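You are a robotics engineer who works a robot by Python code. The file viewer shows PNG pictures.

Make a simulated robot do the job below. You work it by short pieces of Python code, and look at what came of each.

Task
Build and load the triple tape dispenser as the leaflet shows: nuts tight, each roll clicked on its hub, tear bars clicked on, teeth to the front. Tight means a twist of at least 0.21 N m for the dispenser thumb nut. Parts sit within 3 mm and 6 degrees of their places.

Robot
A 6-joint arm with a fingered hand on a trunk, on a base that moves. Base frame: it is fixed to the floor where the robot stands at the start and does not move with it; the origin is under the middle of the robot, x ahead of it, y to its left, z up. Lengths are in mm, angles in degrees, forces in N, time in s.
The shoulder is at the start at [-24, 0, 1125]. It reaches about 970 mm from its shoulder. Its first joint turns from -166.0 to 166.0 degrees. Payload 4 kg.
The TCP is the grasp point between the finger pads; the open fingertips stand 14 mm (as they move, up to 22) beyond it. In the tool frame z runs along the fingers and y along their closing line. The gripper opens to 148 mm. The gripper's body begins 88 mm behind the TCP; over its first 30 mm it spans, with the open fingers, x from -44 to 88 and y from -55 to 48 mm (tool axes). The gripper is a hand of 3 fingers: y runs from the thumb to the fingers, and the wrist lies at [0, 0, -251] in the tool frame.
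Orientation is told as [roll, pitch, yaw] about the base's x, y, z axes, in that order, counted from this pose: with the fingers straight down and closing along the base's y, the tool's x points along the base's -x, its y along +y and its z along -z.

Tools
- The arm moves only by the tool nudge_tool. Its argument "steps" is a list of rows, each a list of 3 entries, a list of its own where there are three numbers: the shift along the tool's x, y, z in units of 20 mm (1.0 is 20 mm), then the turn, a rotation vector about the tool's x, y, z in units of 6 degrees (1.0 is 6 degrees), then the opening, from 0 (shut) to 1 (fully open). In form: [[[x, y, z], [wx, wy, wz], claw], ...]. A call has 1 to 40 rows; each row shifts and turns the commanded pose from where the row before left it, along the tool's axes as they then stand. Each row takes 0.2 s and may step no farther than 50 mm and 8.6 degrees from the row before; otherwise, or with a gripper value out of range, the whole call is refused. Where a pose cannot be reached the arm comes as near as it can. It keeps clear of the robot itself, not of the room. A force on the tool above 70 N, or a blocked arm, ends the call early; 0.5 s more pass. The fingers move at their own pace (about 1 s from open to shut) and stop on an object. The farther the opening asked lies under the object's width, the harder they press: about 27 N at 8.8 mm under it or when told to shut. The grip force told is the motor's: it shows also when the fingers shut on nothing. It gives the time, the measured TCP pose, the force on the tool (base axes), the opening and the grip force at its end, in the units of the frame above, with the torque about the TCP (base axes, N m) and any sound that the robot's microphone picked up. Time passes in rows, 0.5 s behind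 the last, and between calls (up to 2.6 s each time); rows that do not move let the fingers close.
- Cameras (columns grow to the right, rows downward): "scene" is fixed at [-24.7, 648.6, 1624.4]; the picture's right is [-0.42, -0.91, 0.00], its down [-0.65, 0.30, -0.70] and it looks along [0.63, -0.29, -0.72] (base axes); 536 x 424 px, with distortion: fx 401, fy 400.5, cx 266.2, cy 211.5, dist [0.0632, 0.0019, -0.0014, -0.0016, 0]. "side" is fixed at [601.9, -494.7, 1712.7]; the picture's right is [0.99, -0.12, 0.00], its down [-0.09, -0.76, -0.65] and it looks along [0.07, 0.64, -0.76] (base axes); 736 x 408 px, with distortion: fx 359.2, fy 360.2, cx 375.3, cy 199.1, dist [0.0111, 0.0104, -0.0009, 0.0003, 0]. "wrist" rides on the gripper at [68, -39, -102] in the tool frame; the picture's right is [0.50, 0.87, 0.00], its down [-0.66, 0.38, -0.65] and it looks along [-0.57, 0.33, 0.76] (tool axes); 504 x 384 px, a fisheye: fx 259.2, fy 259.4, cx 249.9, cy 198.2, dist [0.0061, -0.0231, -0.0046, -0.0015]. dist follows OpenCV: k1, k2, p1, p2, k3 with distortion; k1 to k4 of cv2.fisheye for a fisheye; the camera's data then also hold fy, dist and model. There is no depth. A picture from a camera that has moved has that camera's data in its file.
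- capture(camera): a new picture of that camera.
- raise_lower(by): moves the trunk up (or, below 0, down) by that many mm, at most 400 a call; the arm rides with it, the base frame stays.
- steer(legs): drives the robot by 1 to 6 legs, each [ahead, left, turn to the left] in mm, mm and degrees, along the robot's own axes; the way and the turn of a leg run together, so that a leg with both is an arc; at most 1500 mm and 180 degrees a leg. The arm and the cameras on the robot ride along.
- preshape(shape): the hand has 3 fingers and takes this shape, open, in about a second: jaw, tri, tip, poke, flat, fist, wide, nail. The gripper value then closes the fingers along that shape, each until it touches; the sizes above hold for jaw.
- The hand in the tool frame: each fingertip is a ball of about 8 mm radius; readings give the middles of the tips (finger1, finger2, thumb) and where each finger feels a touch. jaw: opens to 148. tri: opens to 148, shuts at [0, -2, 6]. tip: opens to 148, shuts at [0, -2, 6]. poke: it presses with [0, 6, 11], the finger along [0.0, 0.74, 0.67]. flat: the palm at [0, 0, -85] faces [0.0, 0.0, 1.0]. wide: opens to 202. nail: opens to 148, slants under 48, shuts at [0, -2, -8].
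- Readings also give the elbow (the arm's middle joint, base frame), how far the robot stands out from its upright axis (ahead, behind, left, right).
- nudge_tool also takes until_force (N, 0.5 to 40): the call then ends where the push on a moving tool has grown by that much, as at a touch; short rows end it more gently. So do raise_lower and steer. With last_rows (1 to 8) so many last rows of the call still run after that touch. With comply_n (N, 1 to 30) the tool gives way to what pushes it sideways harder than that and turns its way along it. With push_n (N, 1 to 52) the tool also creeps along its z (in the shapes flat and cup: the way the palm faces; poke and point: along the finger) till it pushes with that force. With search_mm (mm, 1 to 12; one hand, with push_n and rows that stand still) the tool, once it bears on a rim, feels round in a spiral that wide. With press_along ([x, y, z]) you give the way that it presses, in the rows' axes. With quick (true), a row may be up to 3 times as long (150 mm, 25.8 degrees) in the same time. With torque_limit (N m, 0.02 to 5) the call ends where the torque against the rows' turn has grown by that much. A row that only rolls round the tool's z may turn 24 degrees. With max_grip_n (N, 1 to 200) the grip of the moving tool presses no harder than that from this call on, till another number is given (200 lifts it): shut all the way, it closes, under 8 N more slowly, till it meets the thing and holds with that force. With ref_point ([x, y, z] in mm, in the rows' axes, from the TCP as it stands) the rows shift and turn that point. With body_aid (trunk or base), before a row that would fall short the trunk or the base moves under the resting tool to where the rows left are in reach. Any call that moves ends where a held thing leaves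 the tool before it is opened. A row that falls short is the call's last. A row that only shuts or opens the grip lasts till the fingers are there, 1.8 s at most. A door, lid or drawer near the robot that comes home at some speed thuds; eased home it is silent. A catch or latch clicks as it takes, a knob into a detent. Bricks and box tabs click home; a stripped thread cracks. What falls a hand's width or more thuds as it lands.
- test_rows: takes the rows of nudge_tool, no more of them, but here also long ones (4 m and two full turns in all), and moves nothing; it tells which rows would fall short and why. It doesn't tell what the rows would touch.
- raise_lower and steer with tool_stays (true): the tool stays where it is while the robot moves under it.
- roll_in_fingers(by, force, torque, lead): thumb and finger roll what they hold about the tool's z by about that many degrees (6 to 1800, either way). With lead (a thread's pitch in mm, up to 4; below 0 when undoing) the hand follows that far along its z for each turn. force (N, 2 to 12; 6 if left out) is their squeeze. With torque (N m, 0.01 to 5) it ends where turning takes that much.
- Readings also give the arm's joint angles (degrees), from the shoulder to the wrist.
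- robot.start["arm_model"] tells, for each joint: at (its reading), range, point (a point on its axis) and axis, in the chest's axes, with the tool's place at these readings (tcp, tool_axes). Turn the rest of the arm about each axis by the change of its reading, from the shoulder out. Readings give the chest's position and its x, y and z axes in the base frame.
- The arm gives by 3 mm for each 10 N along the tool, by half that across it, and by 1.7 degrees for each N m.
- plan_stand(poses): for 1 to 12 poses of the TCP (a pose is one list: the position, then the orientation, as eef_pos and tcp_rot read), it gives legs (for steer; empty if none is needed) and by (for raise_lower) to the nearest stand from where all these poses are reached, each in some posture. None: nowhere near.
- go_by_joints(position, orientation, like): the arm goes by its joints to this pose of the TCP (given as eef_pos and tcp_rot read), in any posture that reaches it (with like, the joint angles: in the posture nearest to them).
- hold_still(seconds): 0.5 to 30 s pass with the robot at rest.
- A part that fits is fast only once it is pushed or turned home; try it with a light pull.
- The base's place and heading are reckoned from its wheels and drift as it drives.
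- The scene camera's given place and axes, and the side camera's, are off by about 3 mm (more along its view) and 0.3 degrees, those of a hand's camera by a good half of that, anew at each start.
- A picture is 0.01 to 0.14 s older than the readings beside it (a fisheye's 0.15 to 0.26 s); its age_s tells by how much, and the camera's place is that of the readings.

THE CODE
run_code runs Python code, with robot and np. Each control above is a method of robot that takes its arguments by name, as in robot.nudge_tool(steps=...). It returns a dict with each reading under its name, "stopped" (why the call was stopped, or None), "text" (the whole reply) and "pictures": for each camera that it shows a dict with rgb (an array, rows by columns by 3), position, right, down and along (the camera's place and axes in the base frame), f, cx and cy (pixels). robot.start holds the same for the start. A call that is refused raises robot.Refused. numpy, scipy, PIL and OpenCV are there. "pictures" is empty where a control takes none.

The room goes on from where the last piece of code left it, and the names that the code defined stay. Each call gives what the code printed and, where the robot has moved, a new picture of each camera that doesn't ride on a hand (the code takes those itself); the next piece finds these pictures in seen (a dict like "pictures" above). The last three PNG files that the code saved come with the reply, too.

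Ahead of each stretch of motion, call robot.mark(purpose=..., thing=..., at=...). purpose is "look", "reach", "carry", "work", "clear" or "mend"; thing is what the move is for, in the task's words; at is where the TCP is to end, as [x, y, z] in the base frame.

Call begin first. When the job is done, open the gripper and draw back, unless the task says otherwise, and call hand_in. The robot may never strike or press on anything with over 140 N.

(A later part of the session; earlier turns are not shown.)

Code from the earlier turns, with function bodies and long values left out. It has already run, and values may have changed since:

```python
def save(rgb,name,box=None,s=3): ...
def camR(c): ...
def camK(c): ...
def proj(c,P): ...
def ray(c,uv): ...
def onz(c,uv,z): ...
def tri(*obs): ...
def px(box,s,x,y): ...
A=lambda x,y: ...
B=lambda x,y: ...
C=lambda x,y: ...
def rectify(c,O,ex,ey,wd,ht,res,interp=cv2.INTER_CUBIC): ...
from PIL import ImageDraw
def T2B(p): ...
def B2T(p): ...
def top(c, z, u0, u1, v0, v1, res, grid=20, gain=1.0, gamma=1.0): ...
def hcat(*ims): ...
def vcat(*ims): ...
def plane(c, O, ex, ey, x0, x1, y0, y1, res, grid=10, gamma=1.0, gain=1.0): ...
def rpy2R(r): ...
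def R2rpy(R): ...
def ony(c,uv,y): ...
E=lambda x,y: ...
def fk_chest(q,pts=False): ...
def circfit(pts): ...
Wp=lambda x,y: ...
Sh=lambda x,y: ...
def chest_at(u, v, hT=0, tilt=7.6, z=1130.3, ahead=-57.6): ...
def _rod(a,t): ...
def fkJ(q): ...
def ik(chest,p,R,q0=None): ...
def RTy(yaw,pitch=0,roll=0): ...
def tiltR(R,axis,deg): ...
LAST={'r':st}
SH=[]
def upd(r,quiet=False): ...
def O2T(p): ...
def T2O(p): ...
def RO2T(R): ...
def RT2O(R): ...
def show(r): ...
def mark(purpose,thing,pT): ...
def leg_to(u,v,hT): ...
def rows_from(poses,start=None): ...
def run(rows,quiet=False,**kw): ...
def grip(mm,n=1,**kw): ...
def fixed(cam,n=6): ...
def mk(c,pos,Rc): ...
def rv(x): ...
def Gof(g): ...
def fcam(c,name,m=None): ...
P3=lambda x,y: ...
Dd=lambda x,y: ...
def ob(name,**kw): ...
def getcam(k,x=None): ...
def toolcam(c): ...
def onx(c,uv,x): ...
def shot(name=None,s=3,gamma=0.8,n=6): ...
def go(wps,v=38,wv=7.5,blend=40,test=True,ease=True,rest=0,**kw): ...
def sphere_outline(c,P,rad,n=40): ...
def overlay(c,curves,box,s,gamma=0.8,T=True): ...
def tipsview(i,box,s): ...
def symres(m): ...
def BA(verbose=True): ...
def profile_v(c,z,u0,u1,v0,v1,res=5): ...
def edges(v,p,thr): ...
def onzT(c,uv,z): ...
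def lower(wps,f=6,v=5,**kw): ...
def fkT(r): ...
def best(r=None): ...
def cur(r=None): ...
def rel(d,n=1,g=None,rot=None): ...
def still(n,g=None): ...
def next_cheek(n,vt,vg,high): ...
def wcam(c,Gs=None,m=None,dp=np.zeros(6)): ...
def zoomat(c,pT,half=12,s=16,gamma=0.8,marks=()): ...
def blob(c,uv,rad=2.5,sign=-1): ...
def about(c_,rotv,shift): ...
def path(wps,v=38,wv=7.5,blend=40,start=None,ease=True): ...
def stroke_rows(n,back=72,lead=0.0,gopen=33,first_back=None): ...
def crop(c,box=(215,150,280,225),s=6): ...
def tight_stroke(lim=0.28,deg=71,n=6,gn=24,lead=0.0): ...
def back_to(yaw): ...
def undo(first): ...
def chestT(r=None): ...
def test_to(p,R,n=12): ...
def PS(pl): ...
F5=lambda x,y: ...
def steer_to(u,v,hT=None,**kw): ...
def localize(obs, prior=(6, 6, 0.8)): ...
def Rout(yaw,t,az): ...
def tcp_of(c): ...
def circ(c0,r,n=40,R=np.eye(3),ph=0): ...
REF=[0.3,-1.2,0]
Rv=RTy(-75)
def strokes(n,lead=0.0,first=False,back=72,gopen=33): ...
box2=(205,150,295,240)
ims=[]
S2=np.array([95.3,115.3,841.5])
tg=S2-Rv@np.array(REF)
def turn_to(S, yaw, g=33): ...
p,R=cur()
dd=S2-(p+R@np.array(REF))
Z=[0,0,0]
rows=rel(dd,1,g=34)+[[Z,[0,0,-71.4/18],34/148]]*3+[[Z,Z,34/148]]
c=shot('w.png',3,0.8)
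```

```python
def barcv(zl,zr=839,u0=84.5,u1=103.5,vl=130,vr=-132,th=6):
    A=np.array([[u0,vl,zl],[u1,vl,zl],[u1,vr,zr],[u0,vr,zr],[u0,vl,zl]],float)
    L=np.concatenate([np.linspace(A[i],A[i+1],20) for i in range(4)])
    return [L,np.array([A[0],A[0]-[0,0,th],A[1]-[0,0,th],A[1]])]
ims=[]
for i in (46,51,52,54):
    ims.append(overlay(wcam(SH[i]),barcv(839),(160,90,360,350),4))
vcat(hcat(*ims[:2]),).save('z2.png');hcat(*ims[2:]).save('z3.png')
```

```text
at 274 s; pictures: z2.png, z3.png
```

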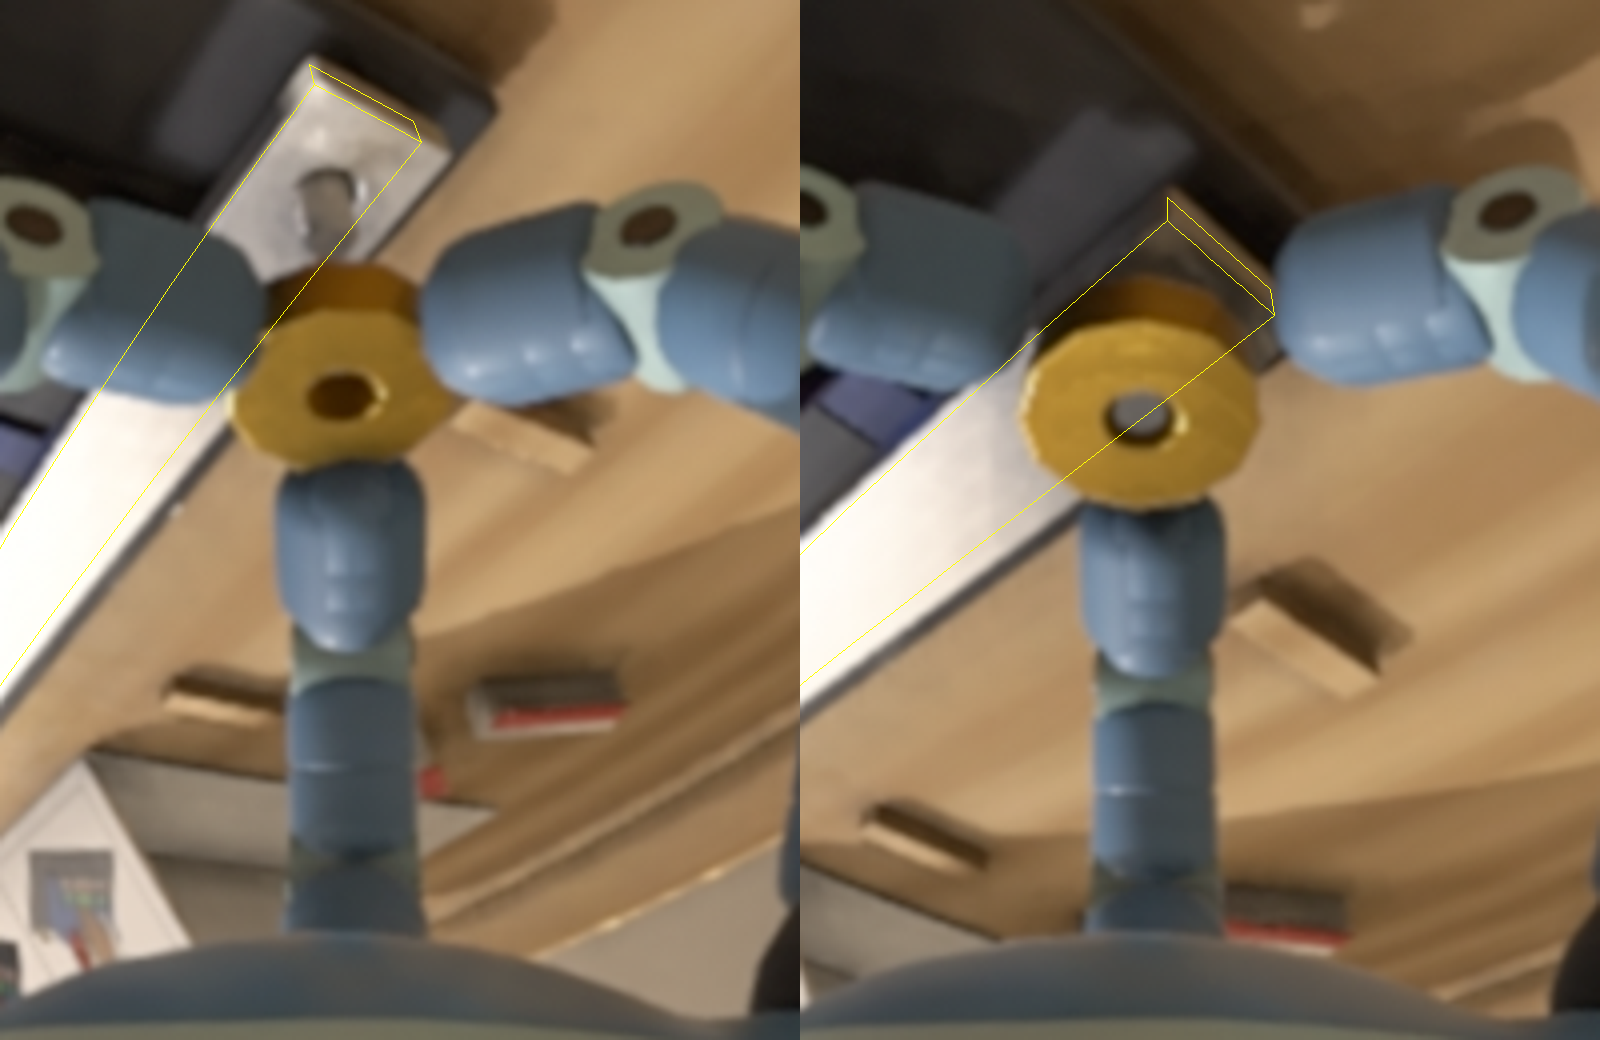

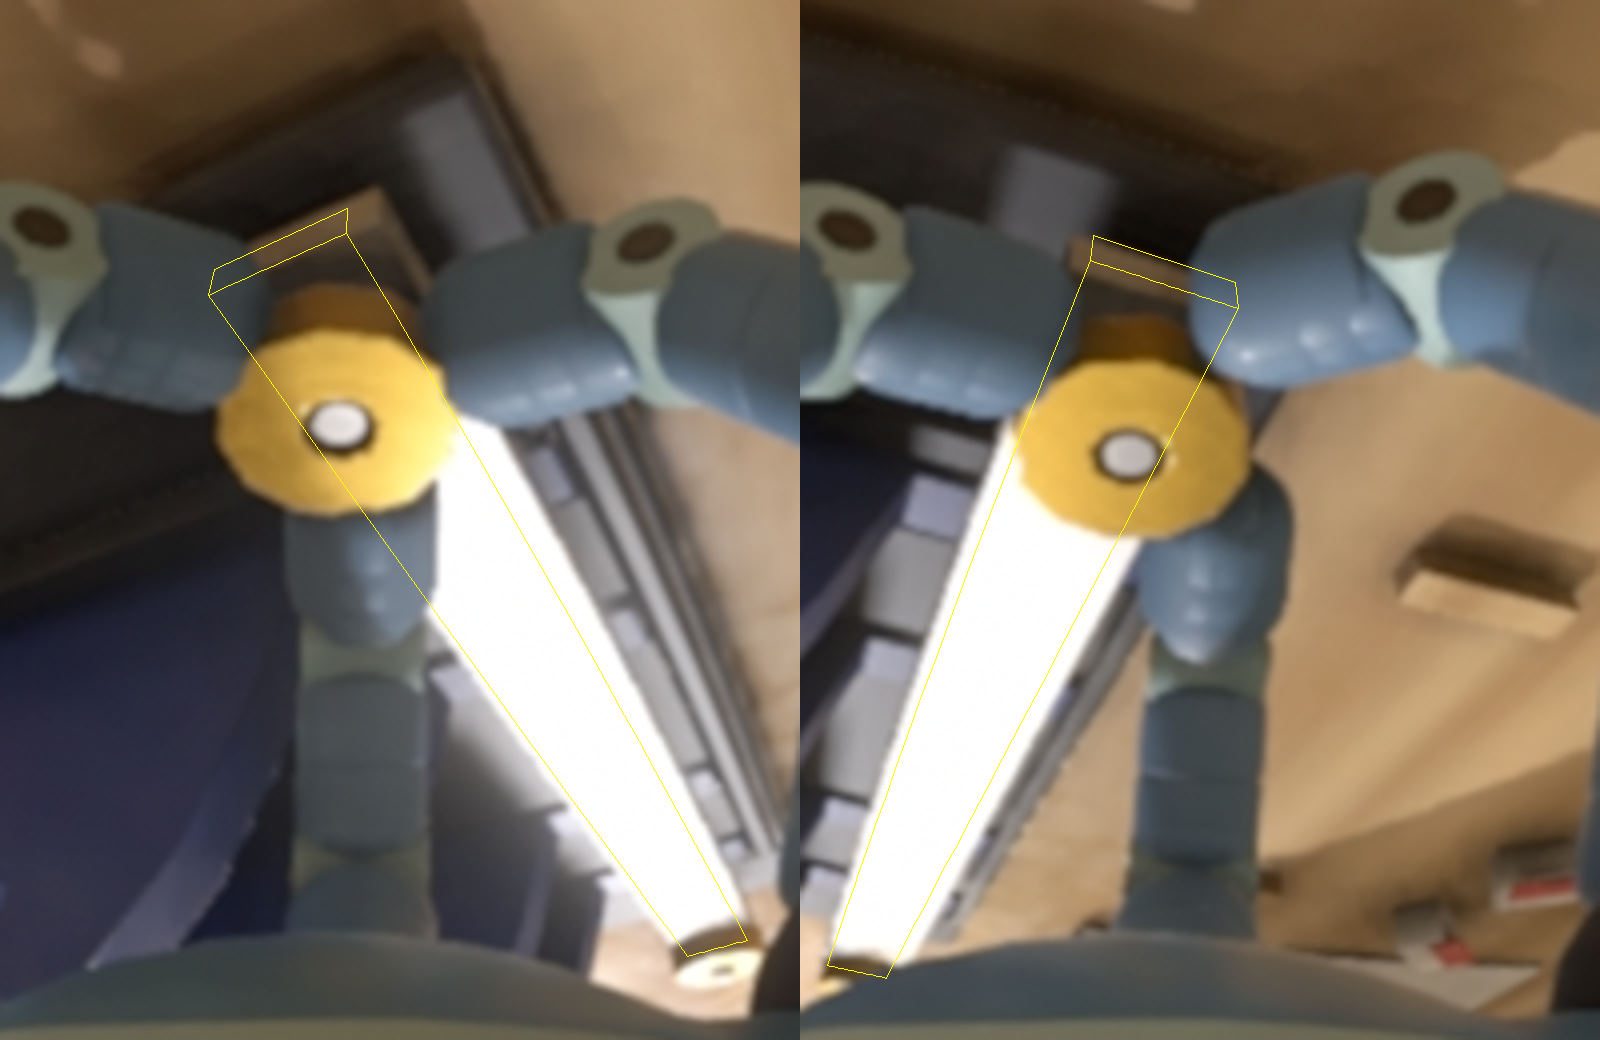

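```python
def zz(i,pT,half=14,s=14):
    im=zoomat(wcam(SH[i]),np.array(pT,float),half,s,gamma=0.6);ImageDraw.Draw(im).text((2,14),str(i),fill=(255,255,0));return im
vcat(hcat(*[zz(i,[107,131,839]) for i in (46,47,50,52)]),hcat(*[zz(i,[83,131,839]) for i in (46,47,51,54)])).save('z2.png')
```

```text
at 274 s; pictures: z2.png
```

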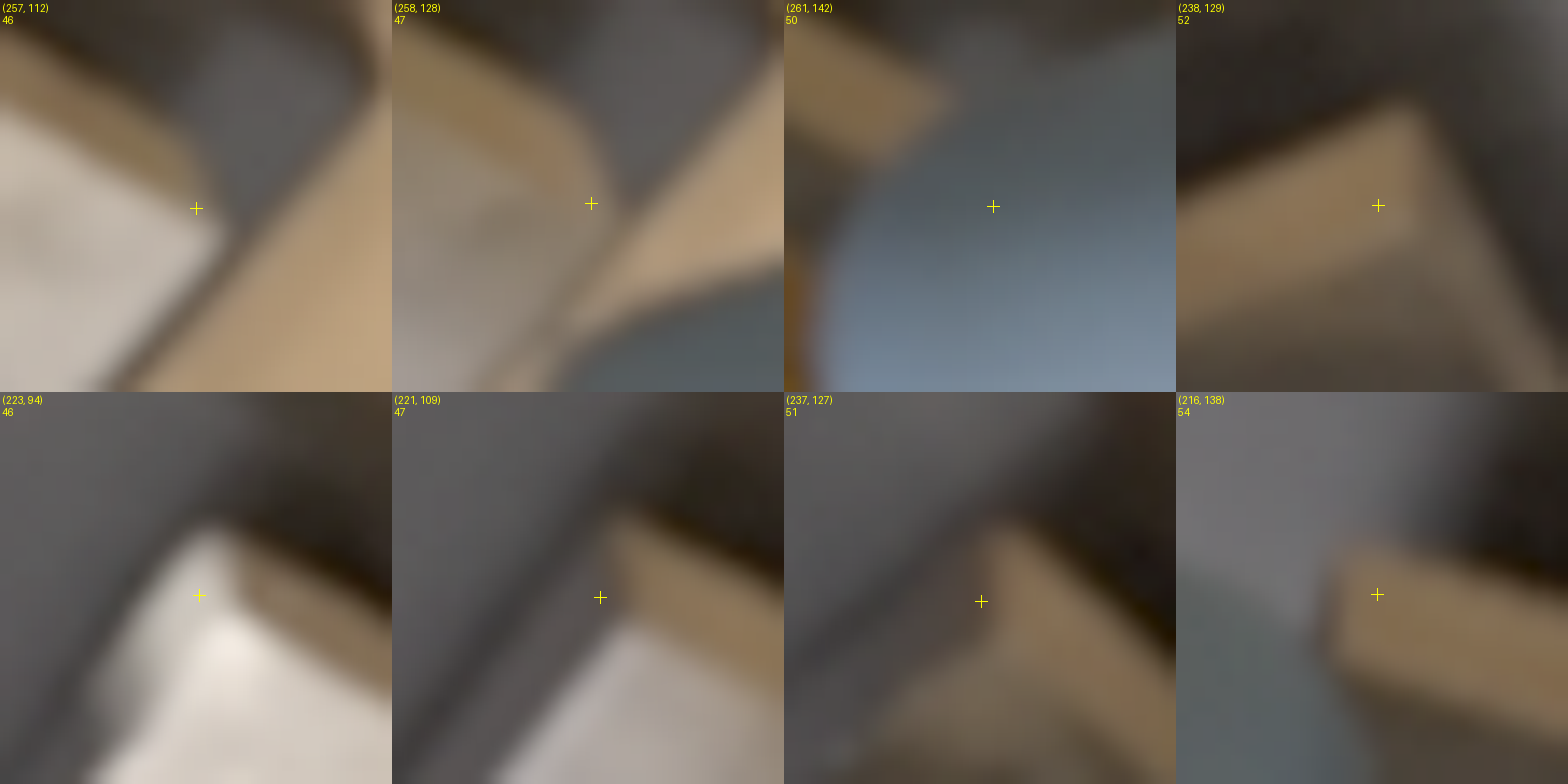

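```python
def zp(org,x,y,s=14): return np.array(org)+np.array([x,y])/s-0.5
W={i:wcam(SH[i]) for i in range(45,55)}
P,e=tri((W[46],zp((257,112),228,232)),(W[47],zp((258,128),620-392,222)),(W[52],zp((238,129),1415-1176,235)));print('back top',B2T(P),e)
P,e=tri((W[46],zp((257,112),190,140)),(W[47],zp((258,128),580-392,112)),(W[52],zp((238,129),1412-1176,95)));print('back bot',B2T(P),e)
P,e=tri((W[46],zp((223,94),238,605-392)),(W[47],zp((221,109),632-392,625-392)),(W[51],zp((237,127),993-784,645-392)),(W[54],zp((216,138),1335-1176,662-392)));print('front top',B2T(P),e)
P,e=tri((W[51],P3(734,580)),(W[52],P3(735,587)),(W[53],P3(754,597)),(W[54],P3(727,610)));print('stud tip',B2T(P),e)
```

```text
back top [107.94 131.05 840.5 ] [array([-0.4,  0.3]), array([-0.1,  0.9]), array([-0.8, -1.4])]
back bot [108.31 131.11 832.09] [array([-0.2, -0.2]), array([0.1, 0.4]), array([-0.1, -0.2])]
front top [ 81.03 134.08 847.87] [array([-0.7,  1. ]), array([-0.1,  1. ]), array([ 1.1, -0.6]), array([-0.3, -1.4])]
stud tip [ 95.18 114.76 852.17] [array([0.3, 0. ]), array([ 0.5, -0.6]), array([-0.1,  1.4]), array([-0.2, -0.8])]
at 274 s; pictures: none, as the robot has not moved
```

```python
S2=np.array([95.3,115.0,843.3])
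run(still(1,g=34),quiet=True)
r=run(turn_to(S2,-75,34)+still(2,34))
r=run(strokes(1,first=True),max_grip_n=14,ref_point=REF,torque_limit=0.16)
c=shot('w.png',3,0.8);wc=wcam(c)
```

```text
t 277.4 T pos [ 97.1 112.1 843.5] rpy [ -0.4   0.  -75.2] F(T) [ 3.8  4.8 -0.8] M(T) [-0.06  0.02 -0.03] w 31.8 grip 0.1 stop: None
   tips [[16.0, 12.9, -9.4], [-16.8, 16.0, -9.5], [0.1, -23.8, -9.1]] q [23.4, 39.5, 0.0, 98.7, 5.0, 35.3, -44.1] {'mean force': [1.0, 4.7, -1.33], 'touch': [[12.8, 9.0, -10.4], None, None], "joints allow a turn about the tool's z of": [210.0, -120.0], 'stops so far': 1}
t 279.0 T pos [ 93.6 110.8 841.8] rpy [  -0.4   -0.2 -147.7] F(T) [-4.   0.6  1.3] M(T) [ 0.05 -0.02  0.08] w 23.0 grip 13.8 stop: None
   tips [[17.7, 10.3, -9.6], [-12.0, 7.2, -10.0], [-0.1, -21.0, -9.6]] q [23.8, 39.5, 0.0, 99.0, 5.4, 35.1, 27.6] {'touch': [[12.3, 6.5, -10.7], [-7.6, 2.7, -10.6], [-0.1, -15.2, -8.8]], "joints allow a turn about the tool's z of": [140.0, -200.0], 'stops so far': 1}
shot 55 6 cam [643.2 427.5 942.4]
at 279 s; pictures: scene, side, w.png
```

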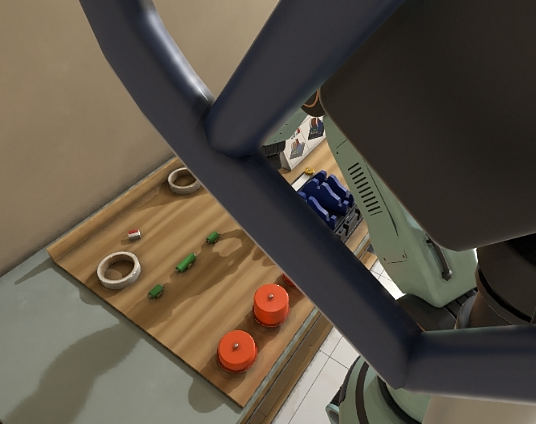

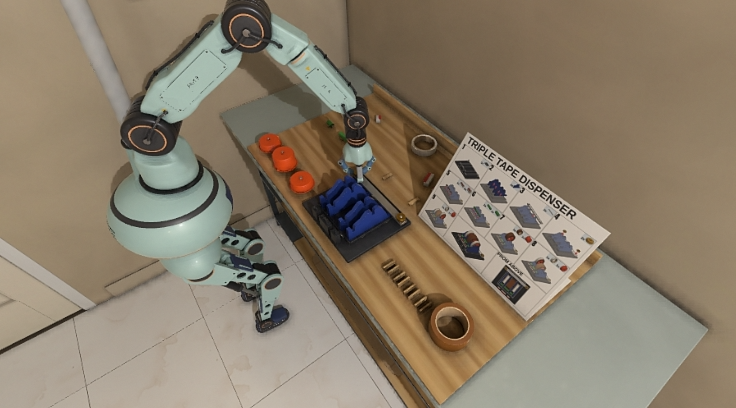

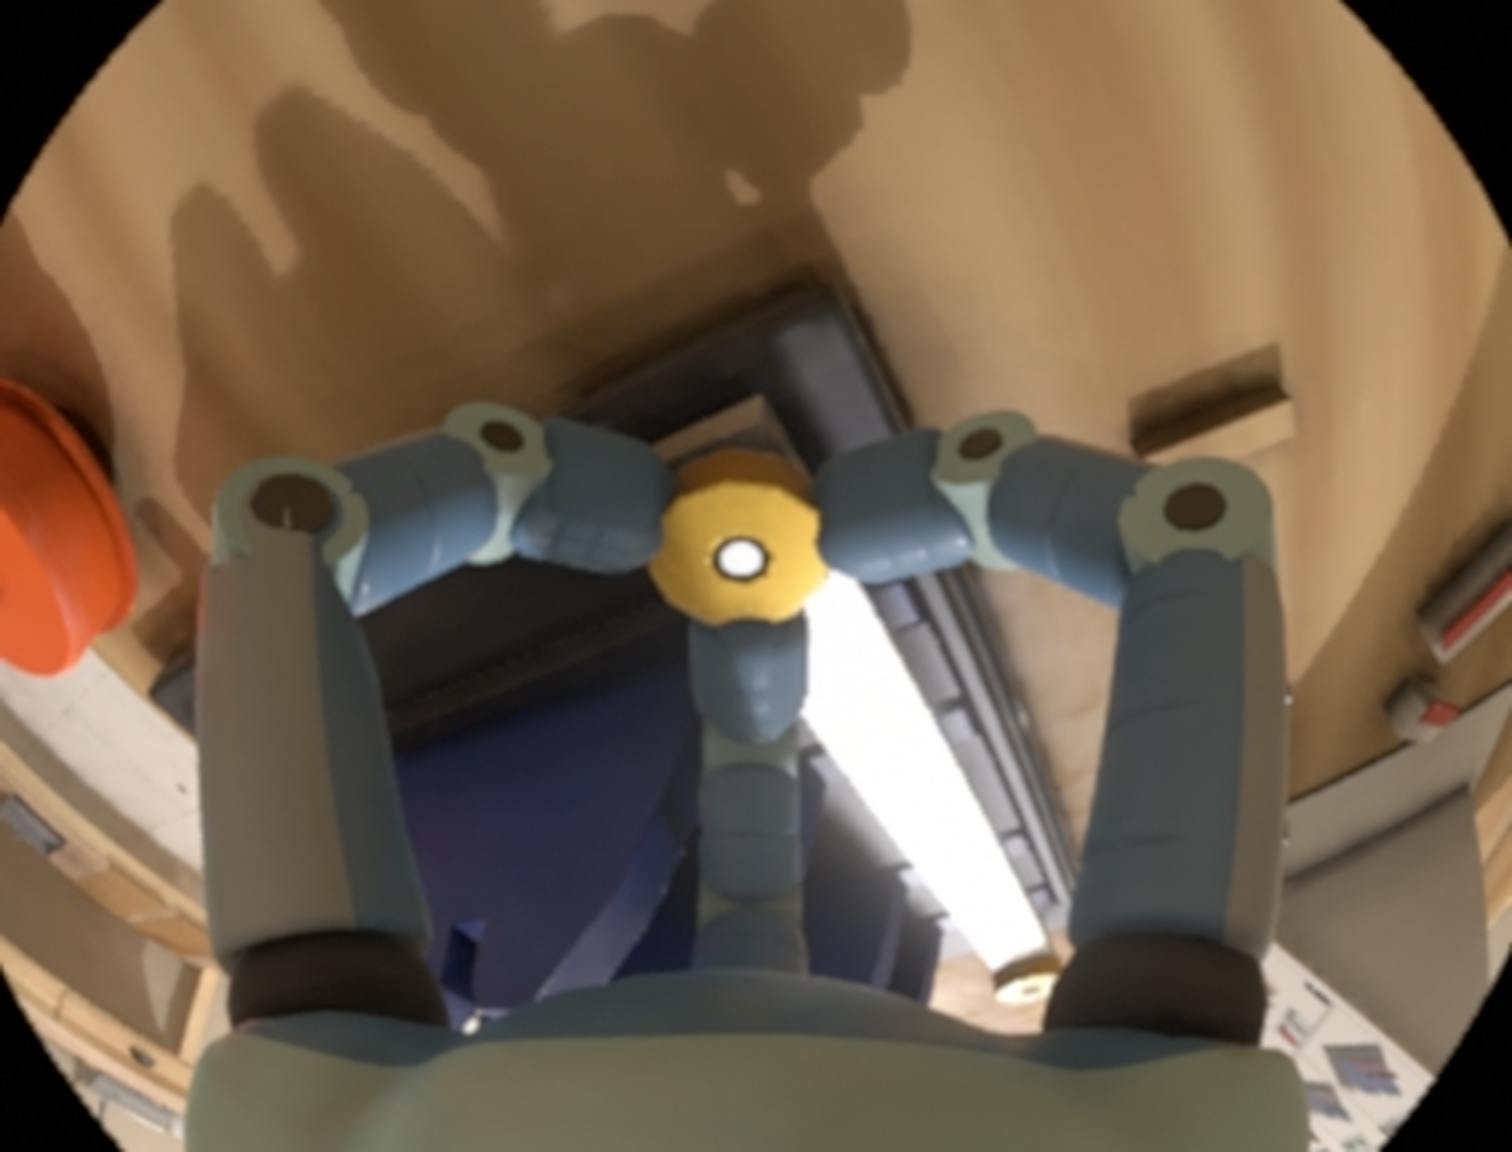

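```python
def reopen(S,yaw0,g=34):
    y=R2rpy(cur()[1])[2];b=yaw0-y;k=max(1,int(np.ceil(abs(b)/24.01)))
    r=run([[Z,Z,g/148]]+[[Z,[0,0,-b/6/k],g/148]]*k+[[Z,Z,g/148]],quiet=True,ref_point=REF)
    p,R=cur();dd=S-(p+R@np.array(REF));print('  open: off',dd.round(1),'rpy',R2rpy(R).round(1),'touch',r.get('touch'))
    return dd
def stroke1(dd,deg=71.9,gn=14,lim=0.2,g=34):
    pre=rel(dd,1,g=g) if np.abs(dd).max()>0.9 else []
    return run(pre+[[Z,Z,0.0]]+[[Z,[0,0,deg/18],0.0]]*3+[[Z,Z,0.0]]*2,max_grip_n=gn,ref_point=REF,torque_limit=lim)
S2=np.array([95.3,115.0,842.6])
for k in range(2):
    dd=reopen(S2,-75);r=stroke1(dd)
    if r['stopped']: break
c=shot('w.png',3,0.8);wc=wcam(c)
```

```text
open: off [-0.5  3.5 -0.7] rpy [  0.2   0.1 -74.5] touch None
t 284.0 T pos [ 94.2 113.6 842.7] rpy [   0.1   -0.1 -146.3] F(T) [0.8 1.7 0. ] M(T) [0.   0.   0.01] w 23.2 grip 9.8 stop: None
   tips [[15.9, 8.7, -8.9], [-14.9, 7.4, -8.7], [-0.4, -20.6, -8.9]] q [23.3, 39.2, 0.0, 99.6, 5.1, 34.3, 26.9] {'mean force': [0.06, 1.28, 0.07], 'touch': [[10.8, 6.2, -8.9], [-10.6, 6.0, -8.9], [2.3, -15.6, -8.6]], "joints allow a turn about the tool's z of": [140.0, -200.0], 'stops so far': 1}
  open: off [1.9 1.  0. ] rpy [ -0.2   0.2 -75.1] touch None
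t 288.7 T pos [ 95.6 112.4 842.4] rpy [  -0.5   -0.1 -147.2] F(T) [ 1.3 -2.4  1.4] M(T) [0.07 0.08 0.02] w 22.6 grip 14.1 stop: None
   tips [[14.2, 9.6, -9.0], [-12.9, 10.4, -9.1], [-0.3, -20.8, -9.1]] q [23.4, 39.5, 0.0, 98.9, 5.5, 35.0, 27.5] {'mean force': [2.26, -1.78, -0.28], 'touch': [[11.0, 5.5, -9.1], [-10.2, 5.5, -9.1], [0.5, -15.2, -9.2]], "joints allow a turn about the tool's z of": [140.0, -200.0], 'stops so far': 1}
shot 56 6 cam [644.6 429.7 944.6]
at 289 s; pictures: scene, side, w.png
```

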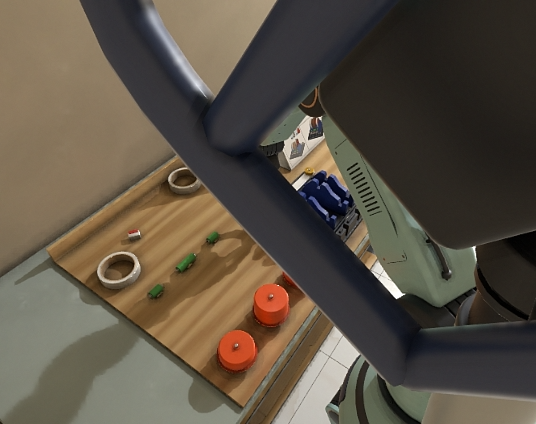

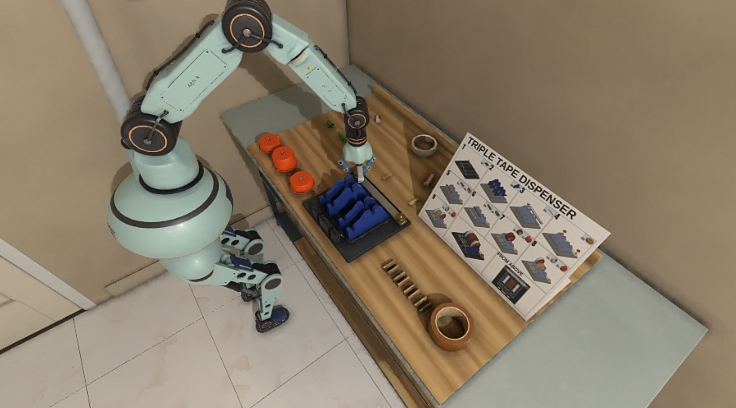

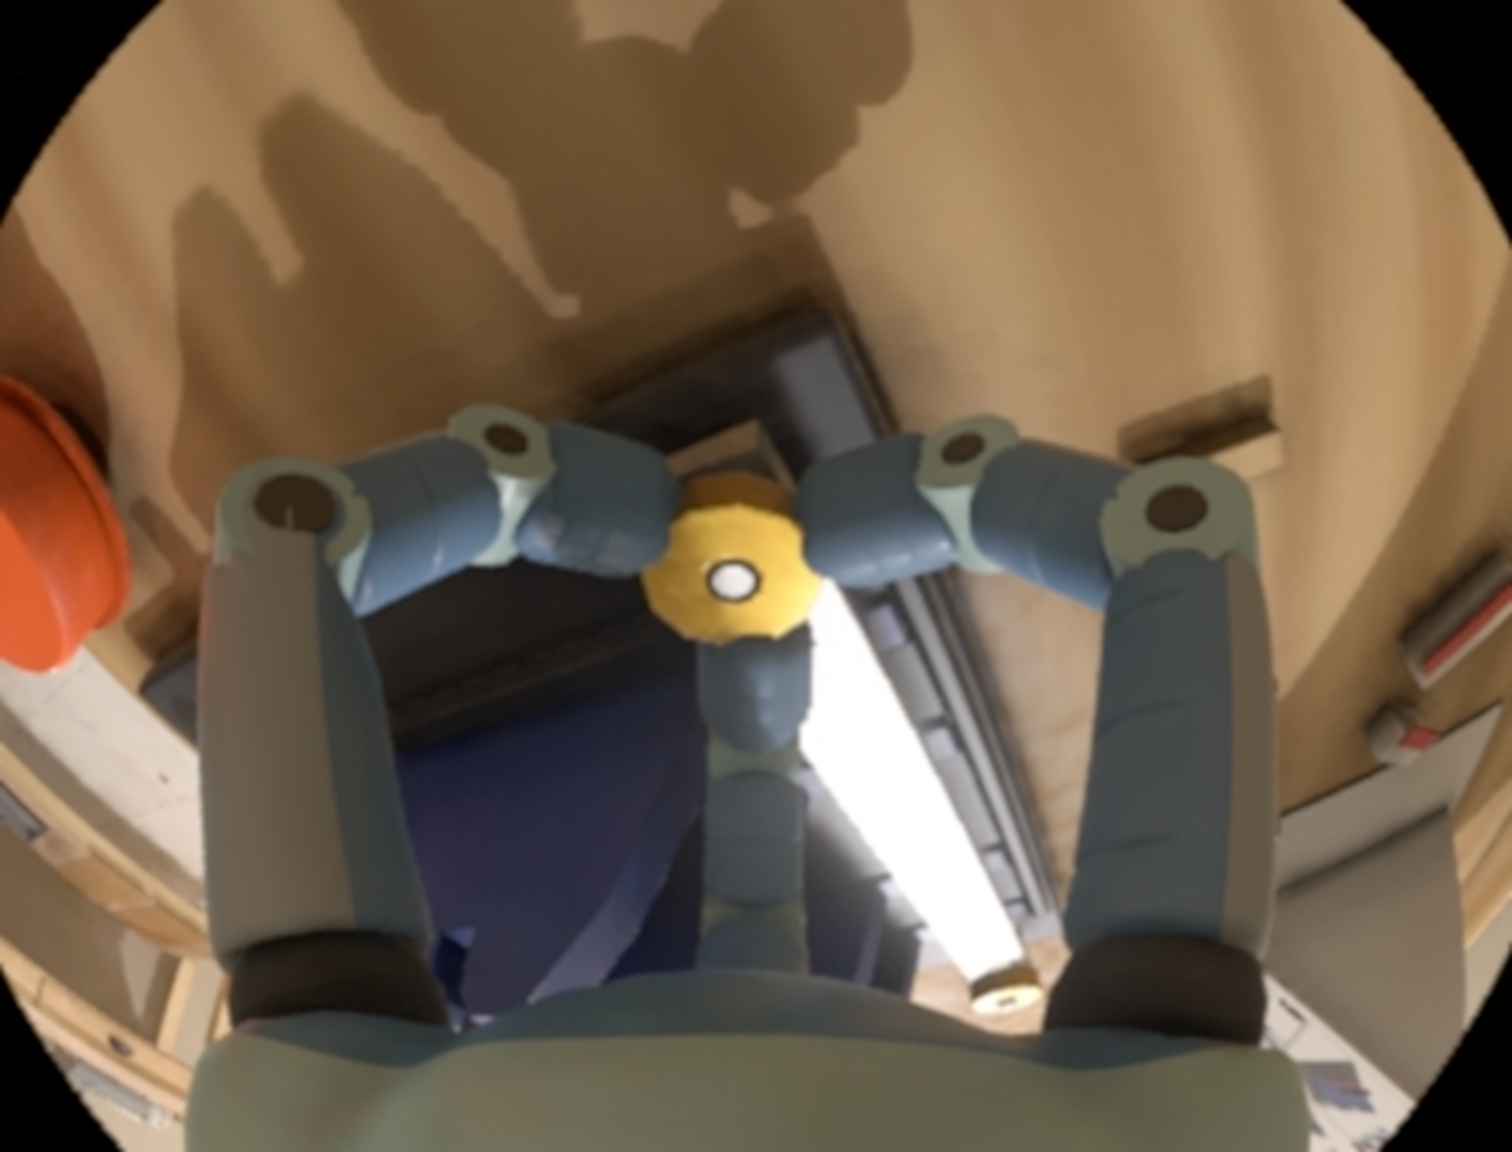

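```python
S2=np.array([95.0,115.0,842.2])
dd=reopen(S2,-75)
r=run((rel(dd,1,g=34) if np.abs(dd).max()>0.9 else [])+strokes(4,first=True,gopen=34),max_grip_n=14,ref_point=REF,torque_limit=0.16)
c=shot('w.png',3,0.8);wc=wcam(c)
hcat(*[overlay(wcam(SH[i]),[],box2,6) for i in (53,56,57)]).save('z2.png')
```

```text
open: off [-0.2 -1.1 -0.4] rpy [ -0.2   0.  -74.5] touch None
t 292.9 T pos [ 94.1 116.3 841.1] rpy [  -0.3    0.  -146.1] F(T) [0.2 0.1 0.7] M(T) [-0.04  0.02  0.  ] w 28.8 grip 0.1 stop: stopped in row 7: the torque grew by the amount asked; the commanded pose is now the measured one
   tips [[25.3, -1.5, -8.4], [-18.9, 11.7, -10.6], [0.3, -21.6, -8.9]] q [23.1, 39.4, 0.0, 99.5, 5.5, 34.5, 26.5] {'touch': [None, [-18.9, 12.2, -2.7], [-2.0, -17.2, -2.5]], "joints allow a turn about the tool's z of": [140.0, -200.0], 'stops so far': 1, 'stopped in row 7': 'the torque grew by the amount asked; the commanded pose is now the measured one'}
shot 57 6 cam [640.  433.4 941.5]
at 293 s; pictures: scene, side, w.png, z2.png
```

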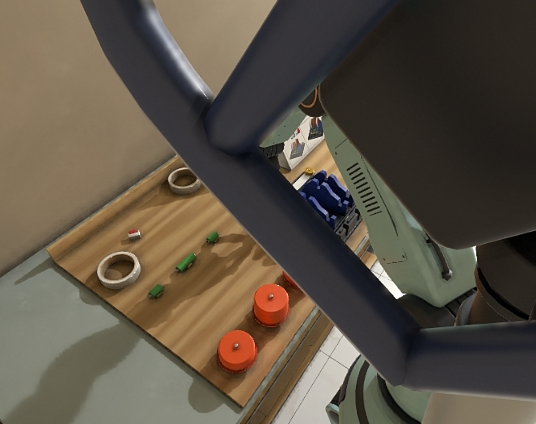

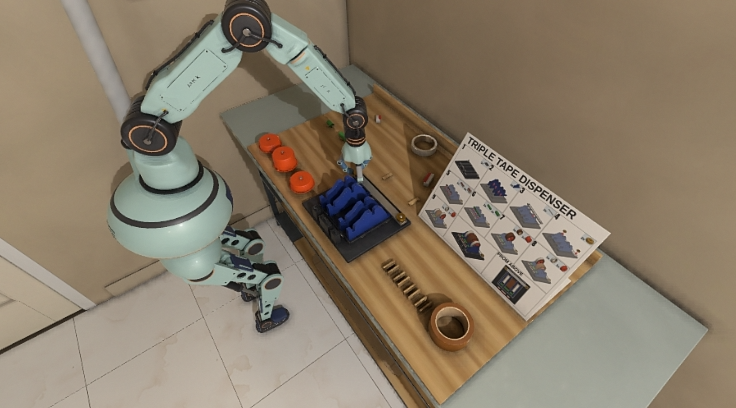

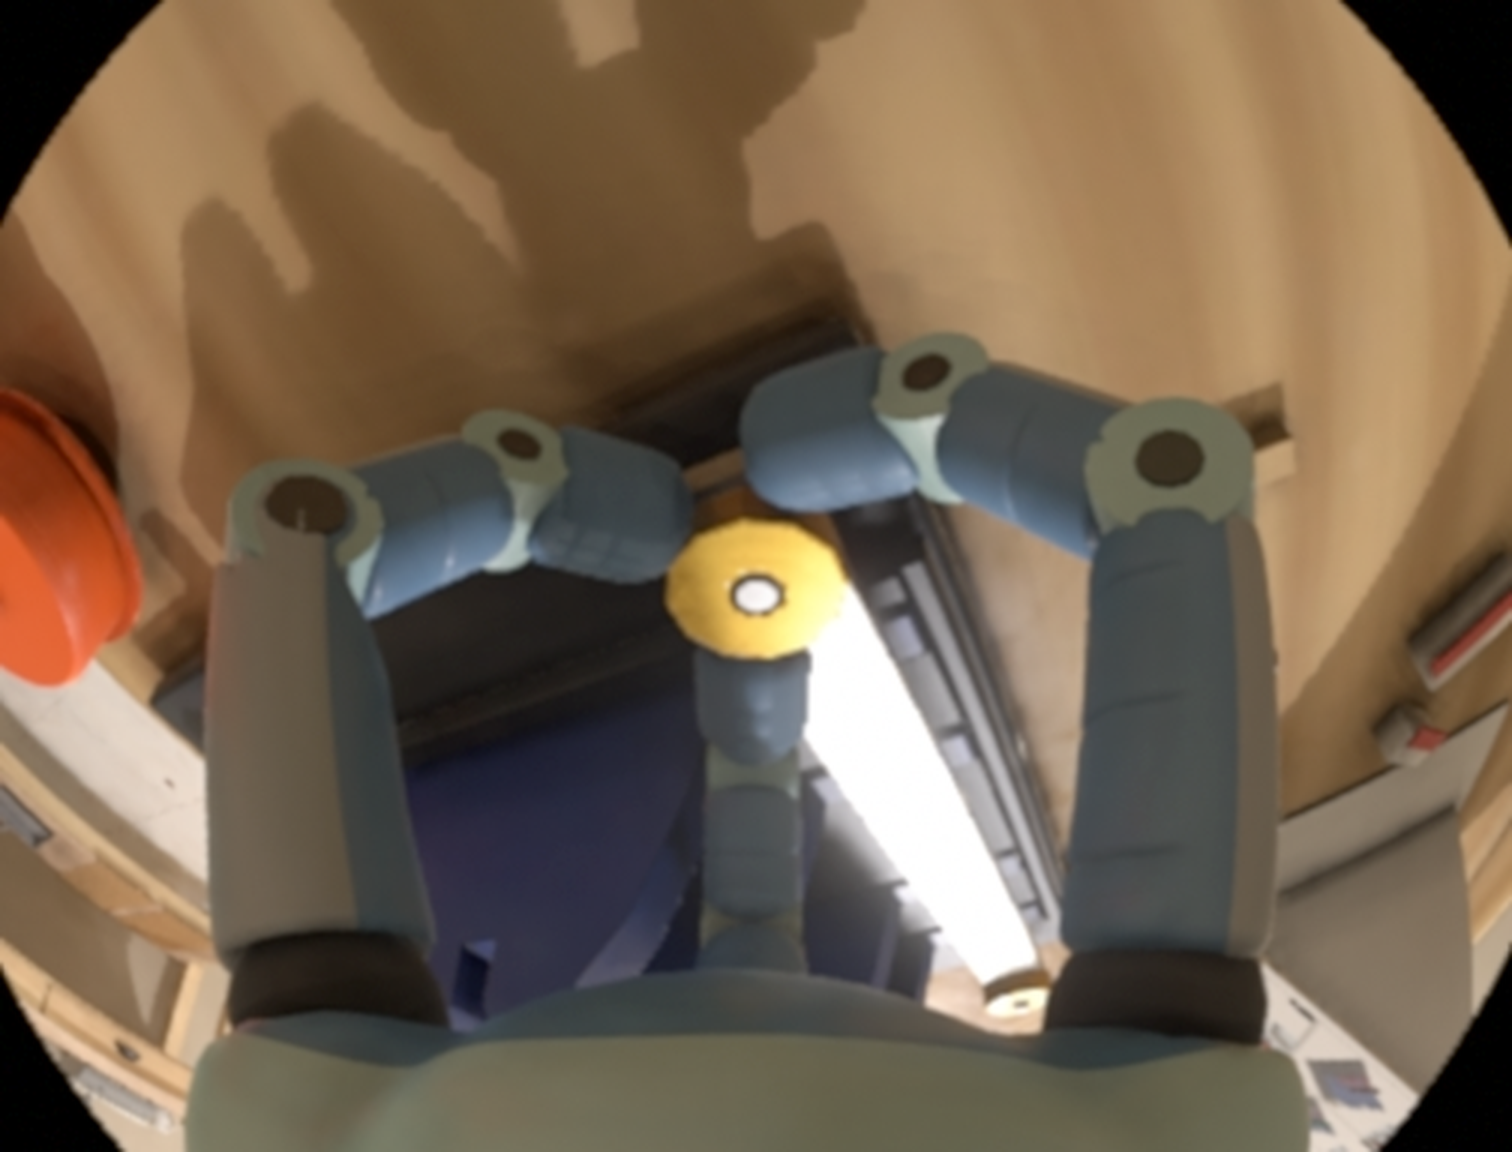

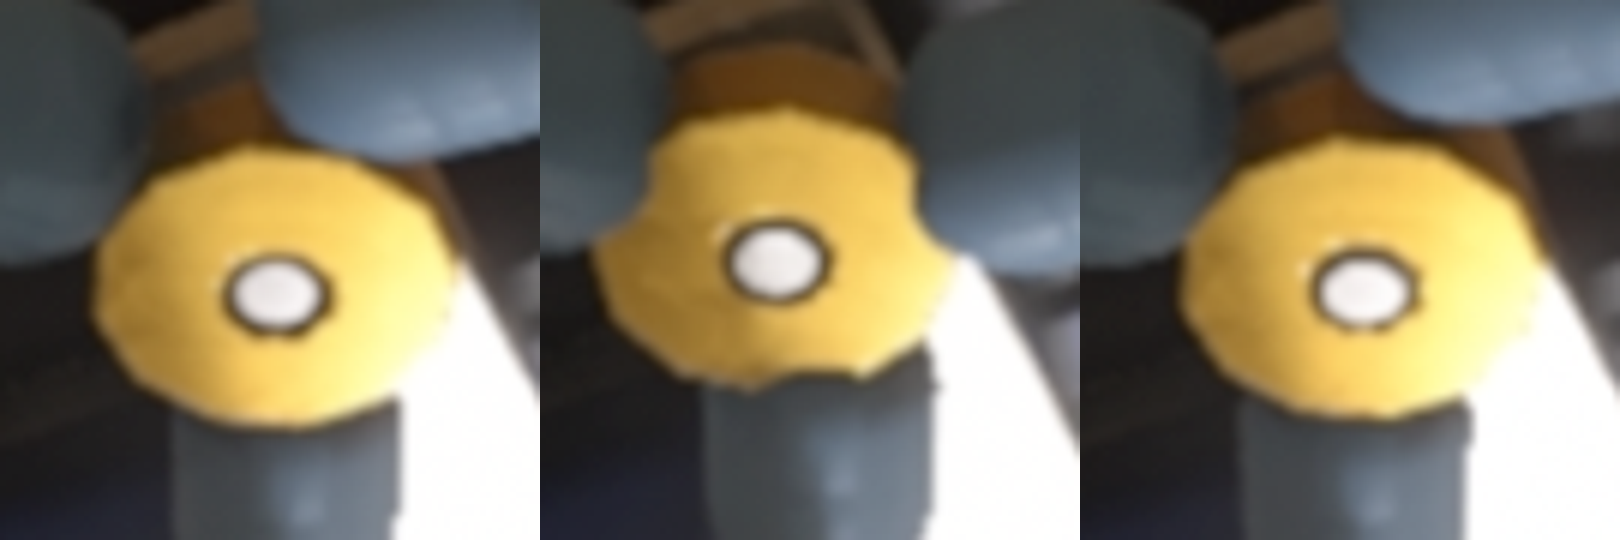

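```python
S2=np.array([95.0,115.0,844.3])
p,R=cur();dd=S2-(p+R@np.array(REF));print(dd)
run(rel(dd,1,g=35)+still(1,35),quiet=True)
dd=reopen(S2,-75,35)
r=stroke1(dd,g=35,lim=0.16)
if not r['stopped']:
    r=run(strokes(3,gopen=35),max_grip_n=14,ref_point=REF,torque_limit=0.16)
c=shot('w.png',3,0.8);wc=wcam(c)
hcat(*[overlay(wcam(SH[i]),[],box2,6) for i in (56,57,58)]).save('z2.png')
```

```text
[ 1.31 -2.49  3.14]
  open: off [-0.2 -0.6  1. ] rpy [ -0.2   0.4 -75.1] touch None
t 297.3 T pos [ 94.5 113.7 844. ] rpy [  -0.7    0.  -147.2] F(T) [ 0.3  0.3 -0.7] M(T) [ 0.01  0.03 -0.02] w 23.0 grip 9.4 stop: None
   tips [[15.8, 8.8, -9.2], [-15.0, 10.2, -8.6], [0.5, -20.4, -9.2]] q [23.5, 39.3, 0.0, 99.0, 5.6, 35.4, 27.2] {'mean force': [0.29, 0.77, -0.27], 'touch': [[11.1, 5.9, -9.5], [-10.5, 5.2, -8.3], [1.5, -14.9, -9.7]], "joints allow a turn about the tool's z of": [140.0, -200.0], 'stops so far': 1}
t 307.4 T pos [ 94.5 114.3 844. ] rpy [  -0.7    0.  -147.2] F(T) [-0.7  0.8  0.3] M(T) [0.02 0.02 0.03] w 23.7 grip 14.0 stop: None
   tips [[17.4, 8.8, -8.4], [-14.4, 9.5, -9.4], [0.5, -20.4, -9.2]] q [23.4, 39.3, 0.0, 99.0, 5.6, 35.4, 27.3] {'touch': [[12.4, 6.8, -7.9], [-8.5, 6.8, -7.6], [-1.3, -14.2, -8.4]], "joints allow a turn about the tool's z of": [140.0, -200.0], 'stops so far': 1}
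shot 58 2 cam [643.4 430.9 945.1]
at 309 s; pictures: scene, side, w.png, z2.png
```

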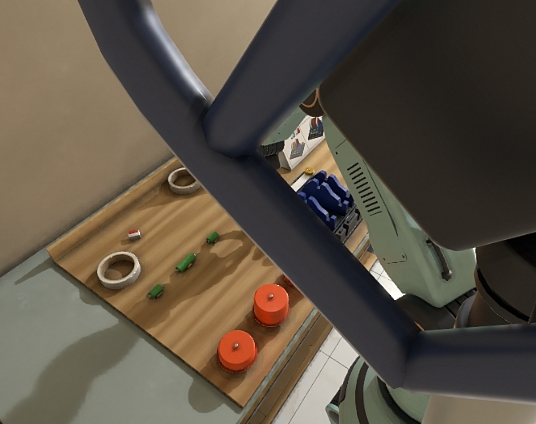

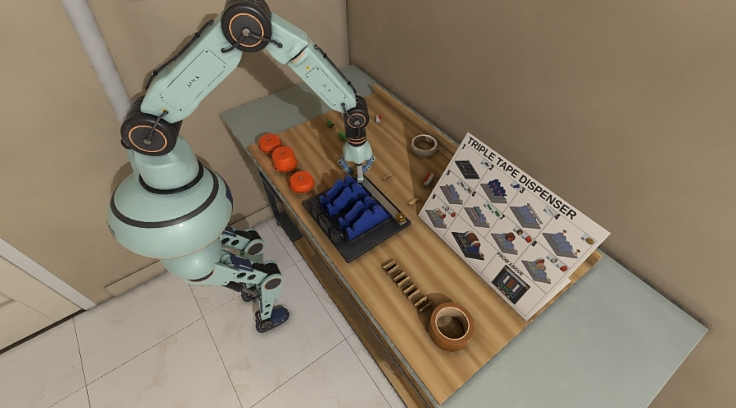

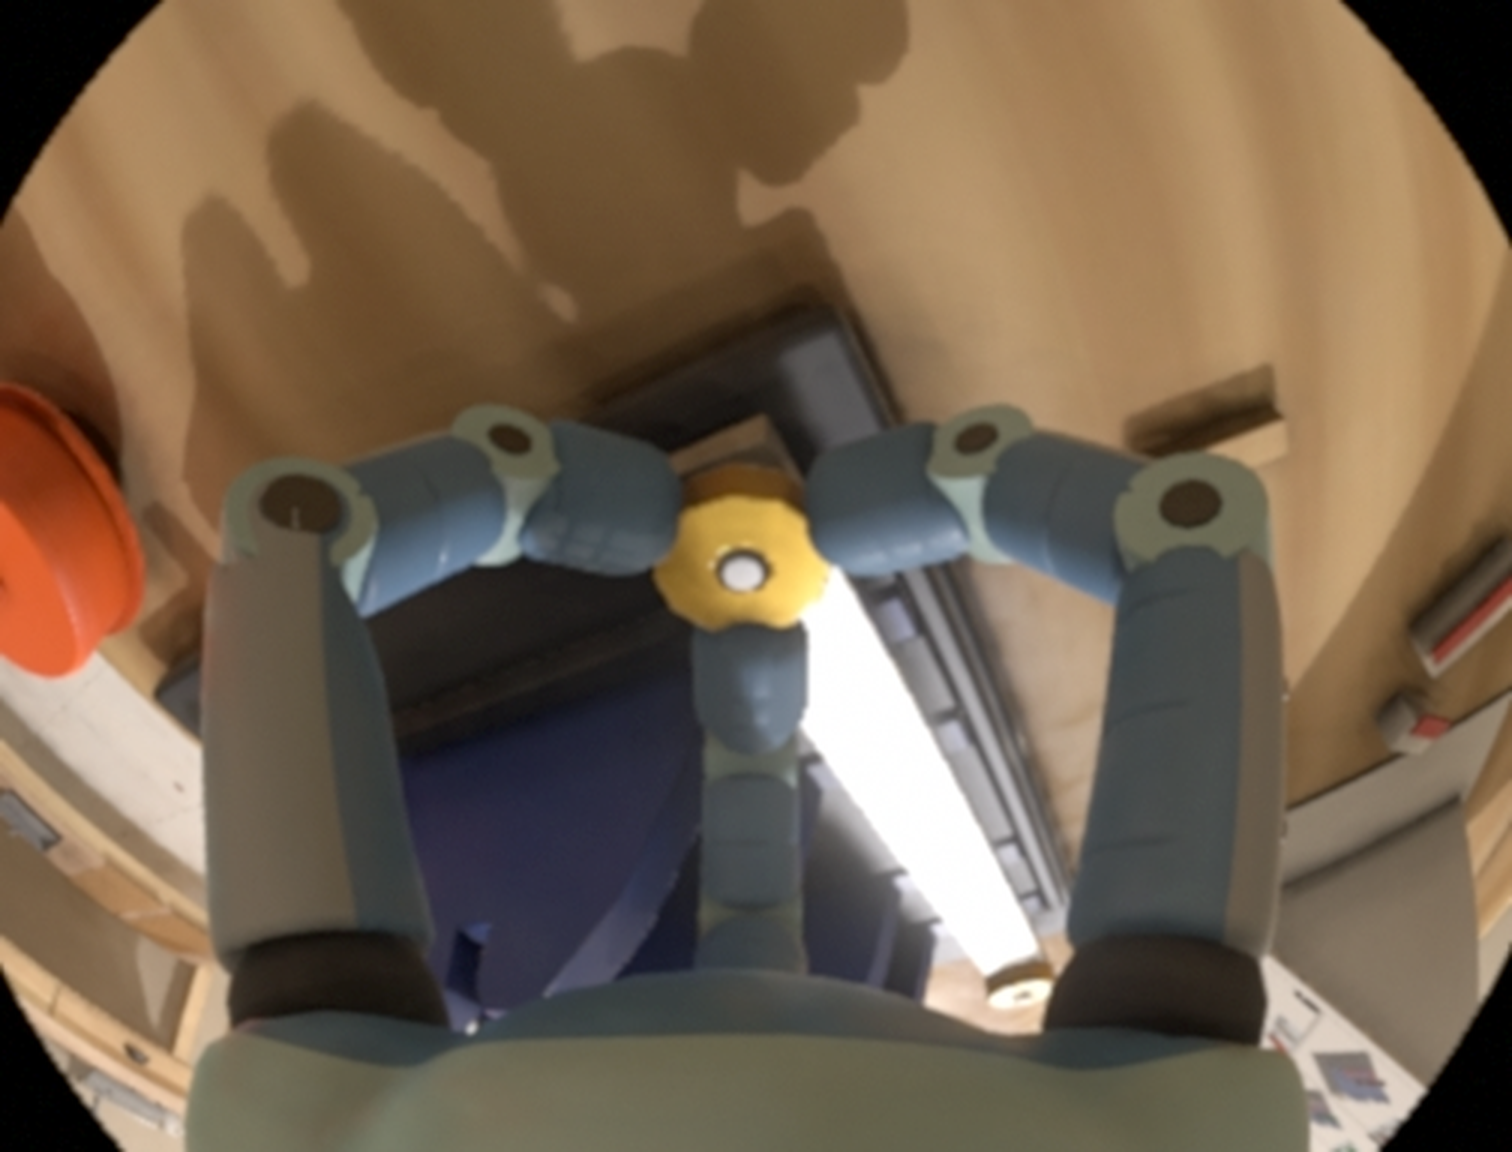

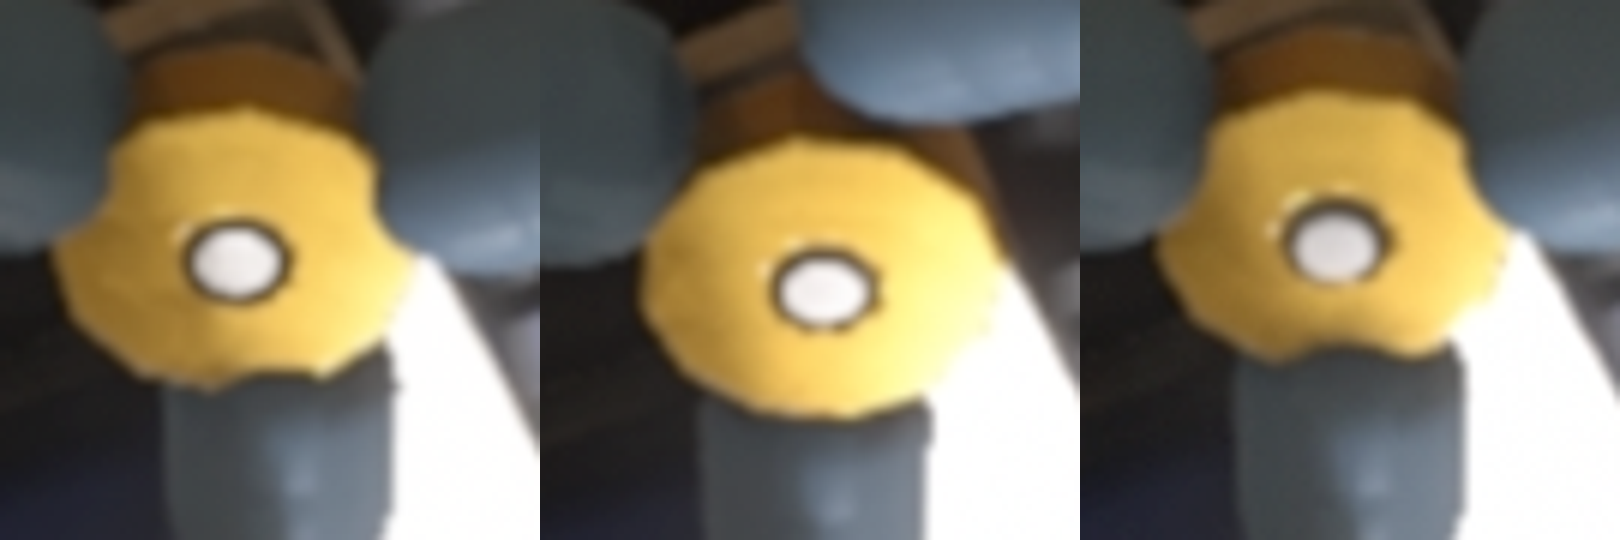

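```python
r=run(strokes(4,gopen=35,lead=1.0),max_grip_n=14,ref_point=REF,torque_limit=0.16)
c=shot('w.png',3,0.8);wc=wcam(c)
hcat(*[overlay(wcam(SH[i]),[],box2,6) for i in (57,58,59)]).save('z2.png')
```

```text
t 323.2 T pos [ 93.5 113.1 842.6] rpy [  -0.7    0.  -146.9] F(T) [-1.8  0.2  0. ] M(T) [-0.   -0.04 -0.01] w 23.3 grip 9.9 stop: None
   tips [[17.0, 10.1, -9.0], [-14.2, 7.7, -9.2], [0.5, -20.4, -9.2]] q [23.6, 39.5, 0.0, 99.0, 5.8, 35.3, 26.7] {'touch': [[11.6, 7.4, -9.2], [-9.6, 5.9, -9.1], [1.6, -15.4, -8.0]], "joints allow a turn about the tool's z of": [140.0, -200.0], 'stops so far': 1}
shot 59 6 cam [644.1 429.7 944.8]
at 323 s; pictures: scene, side, w.png, z2.png
```

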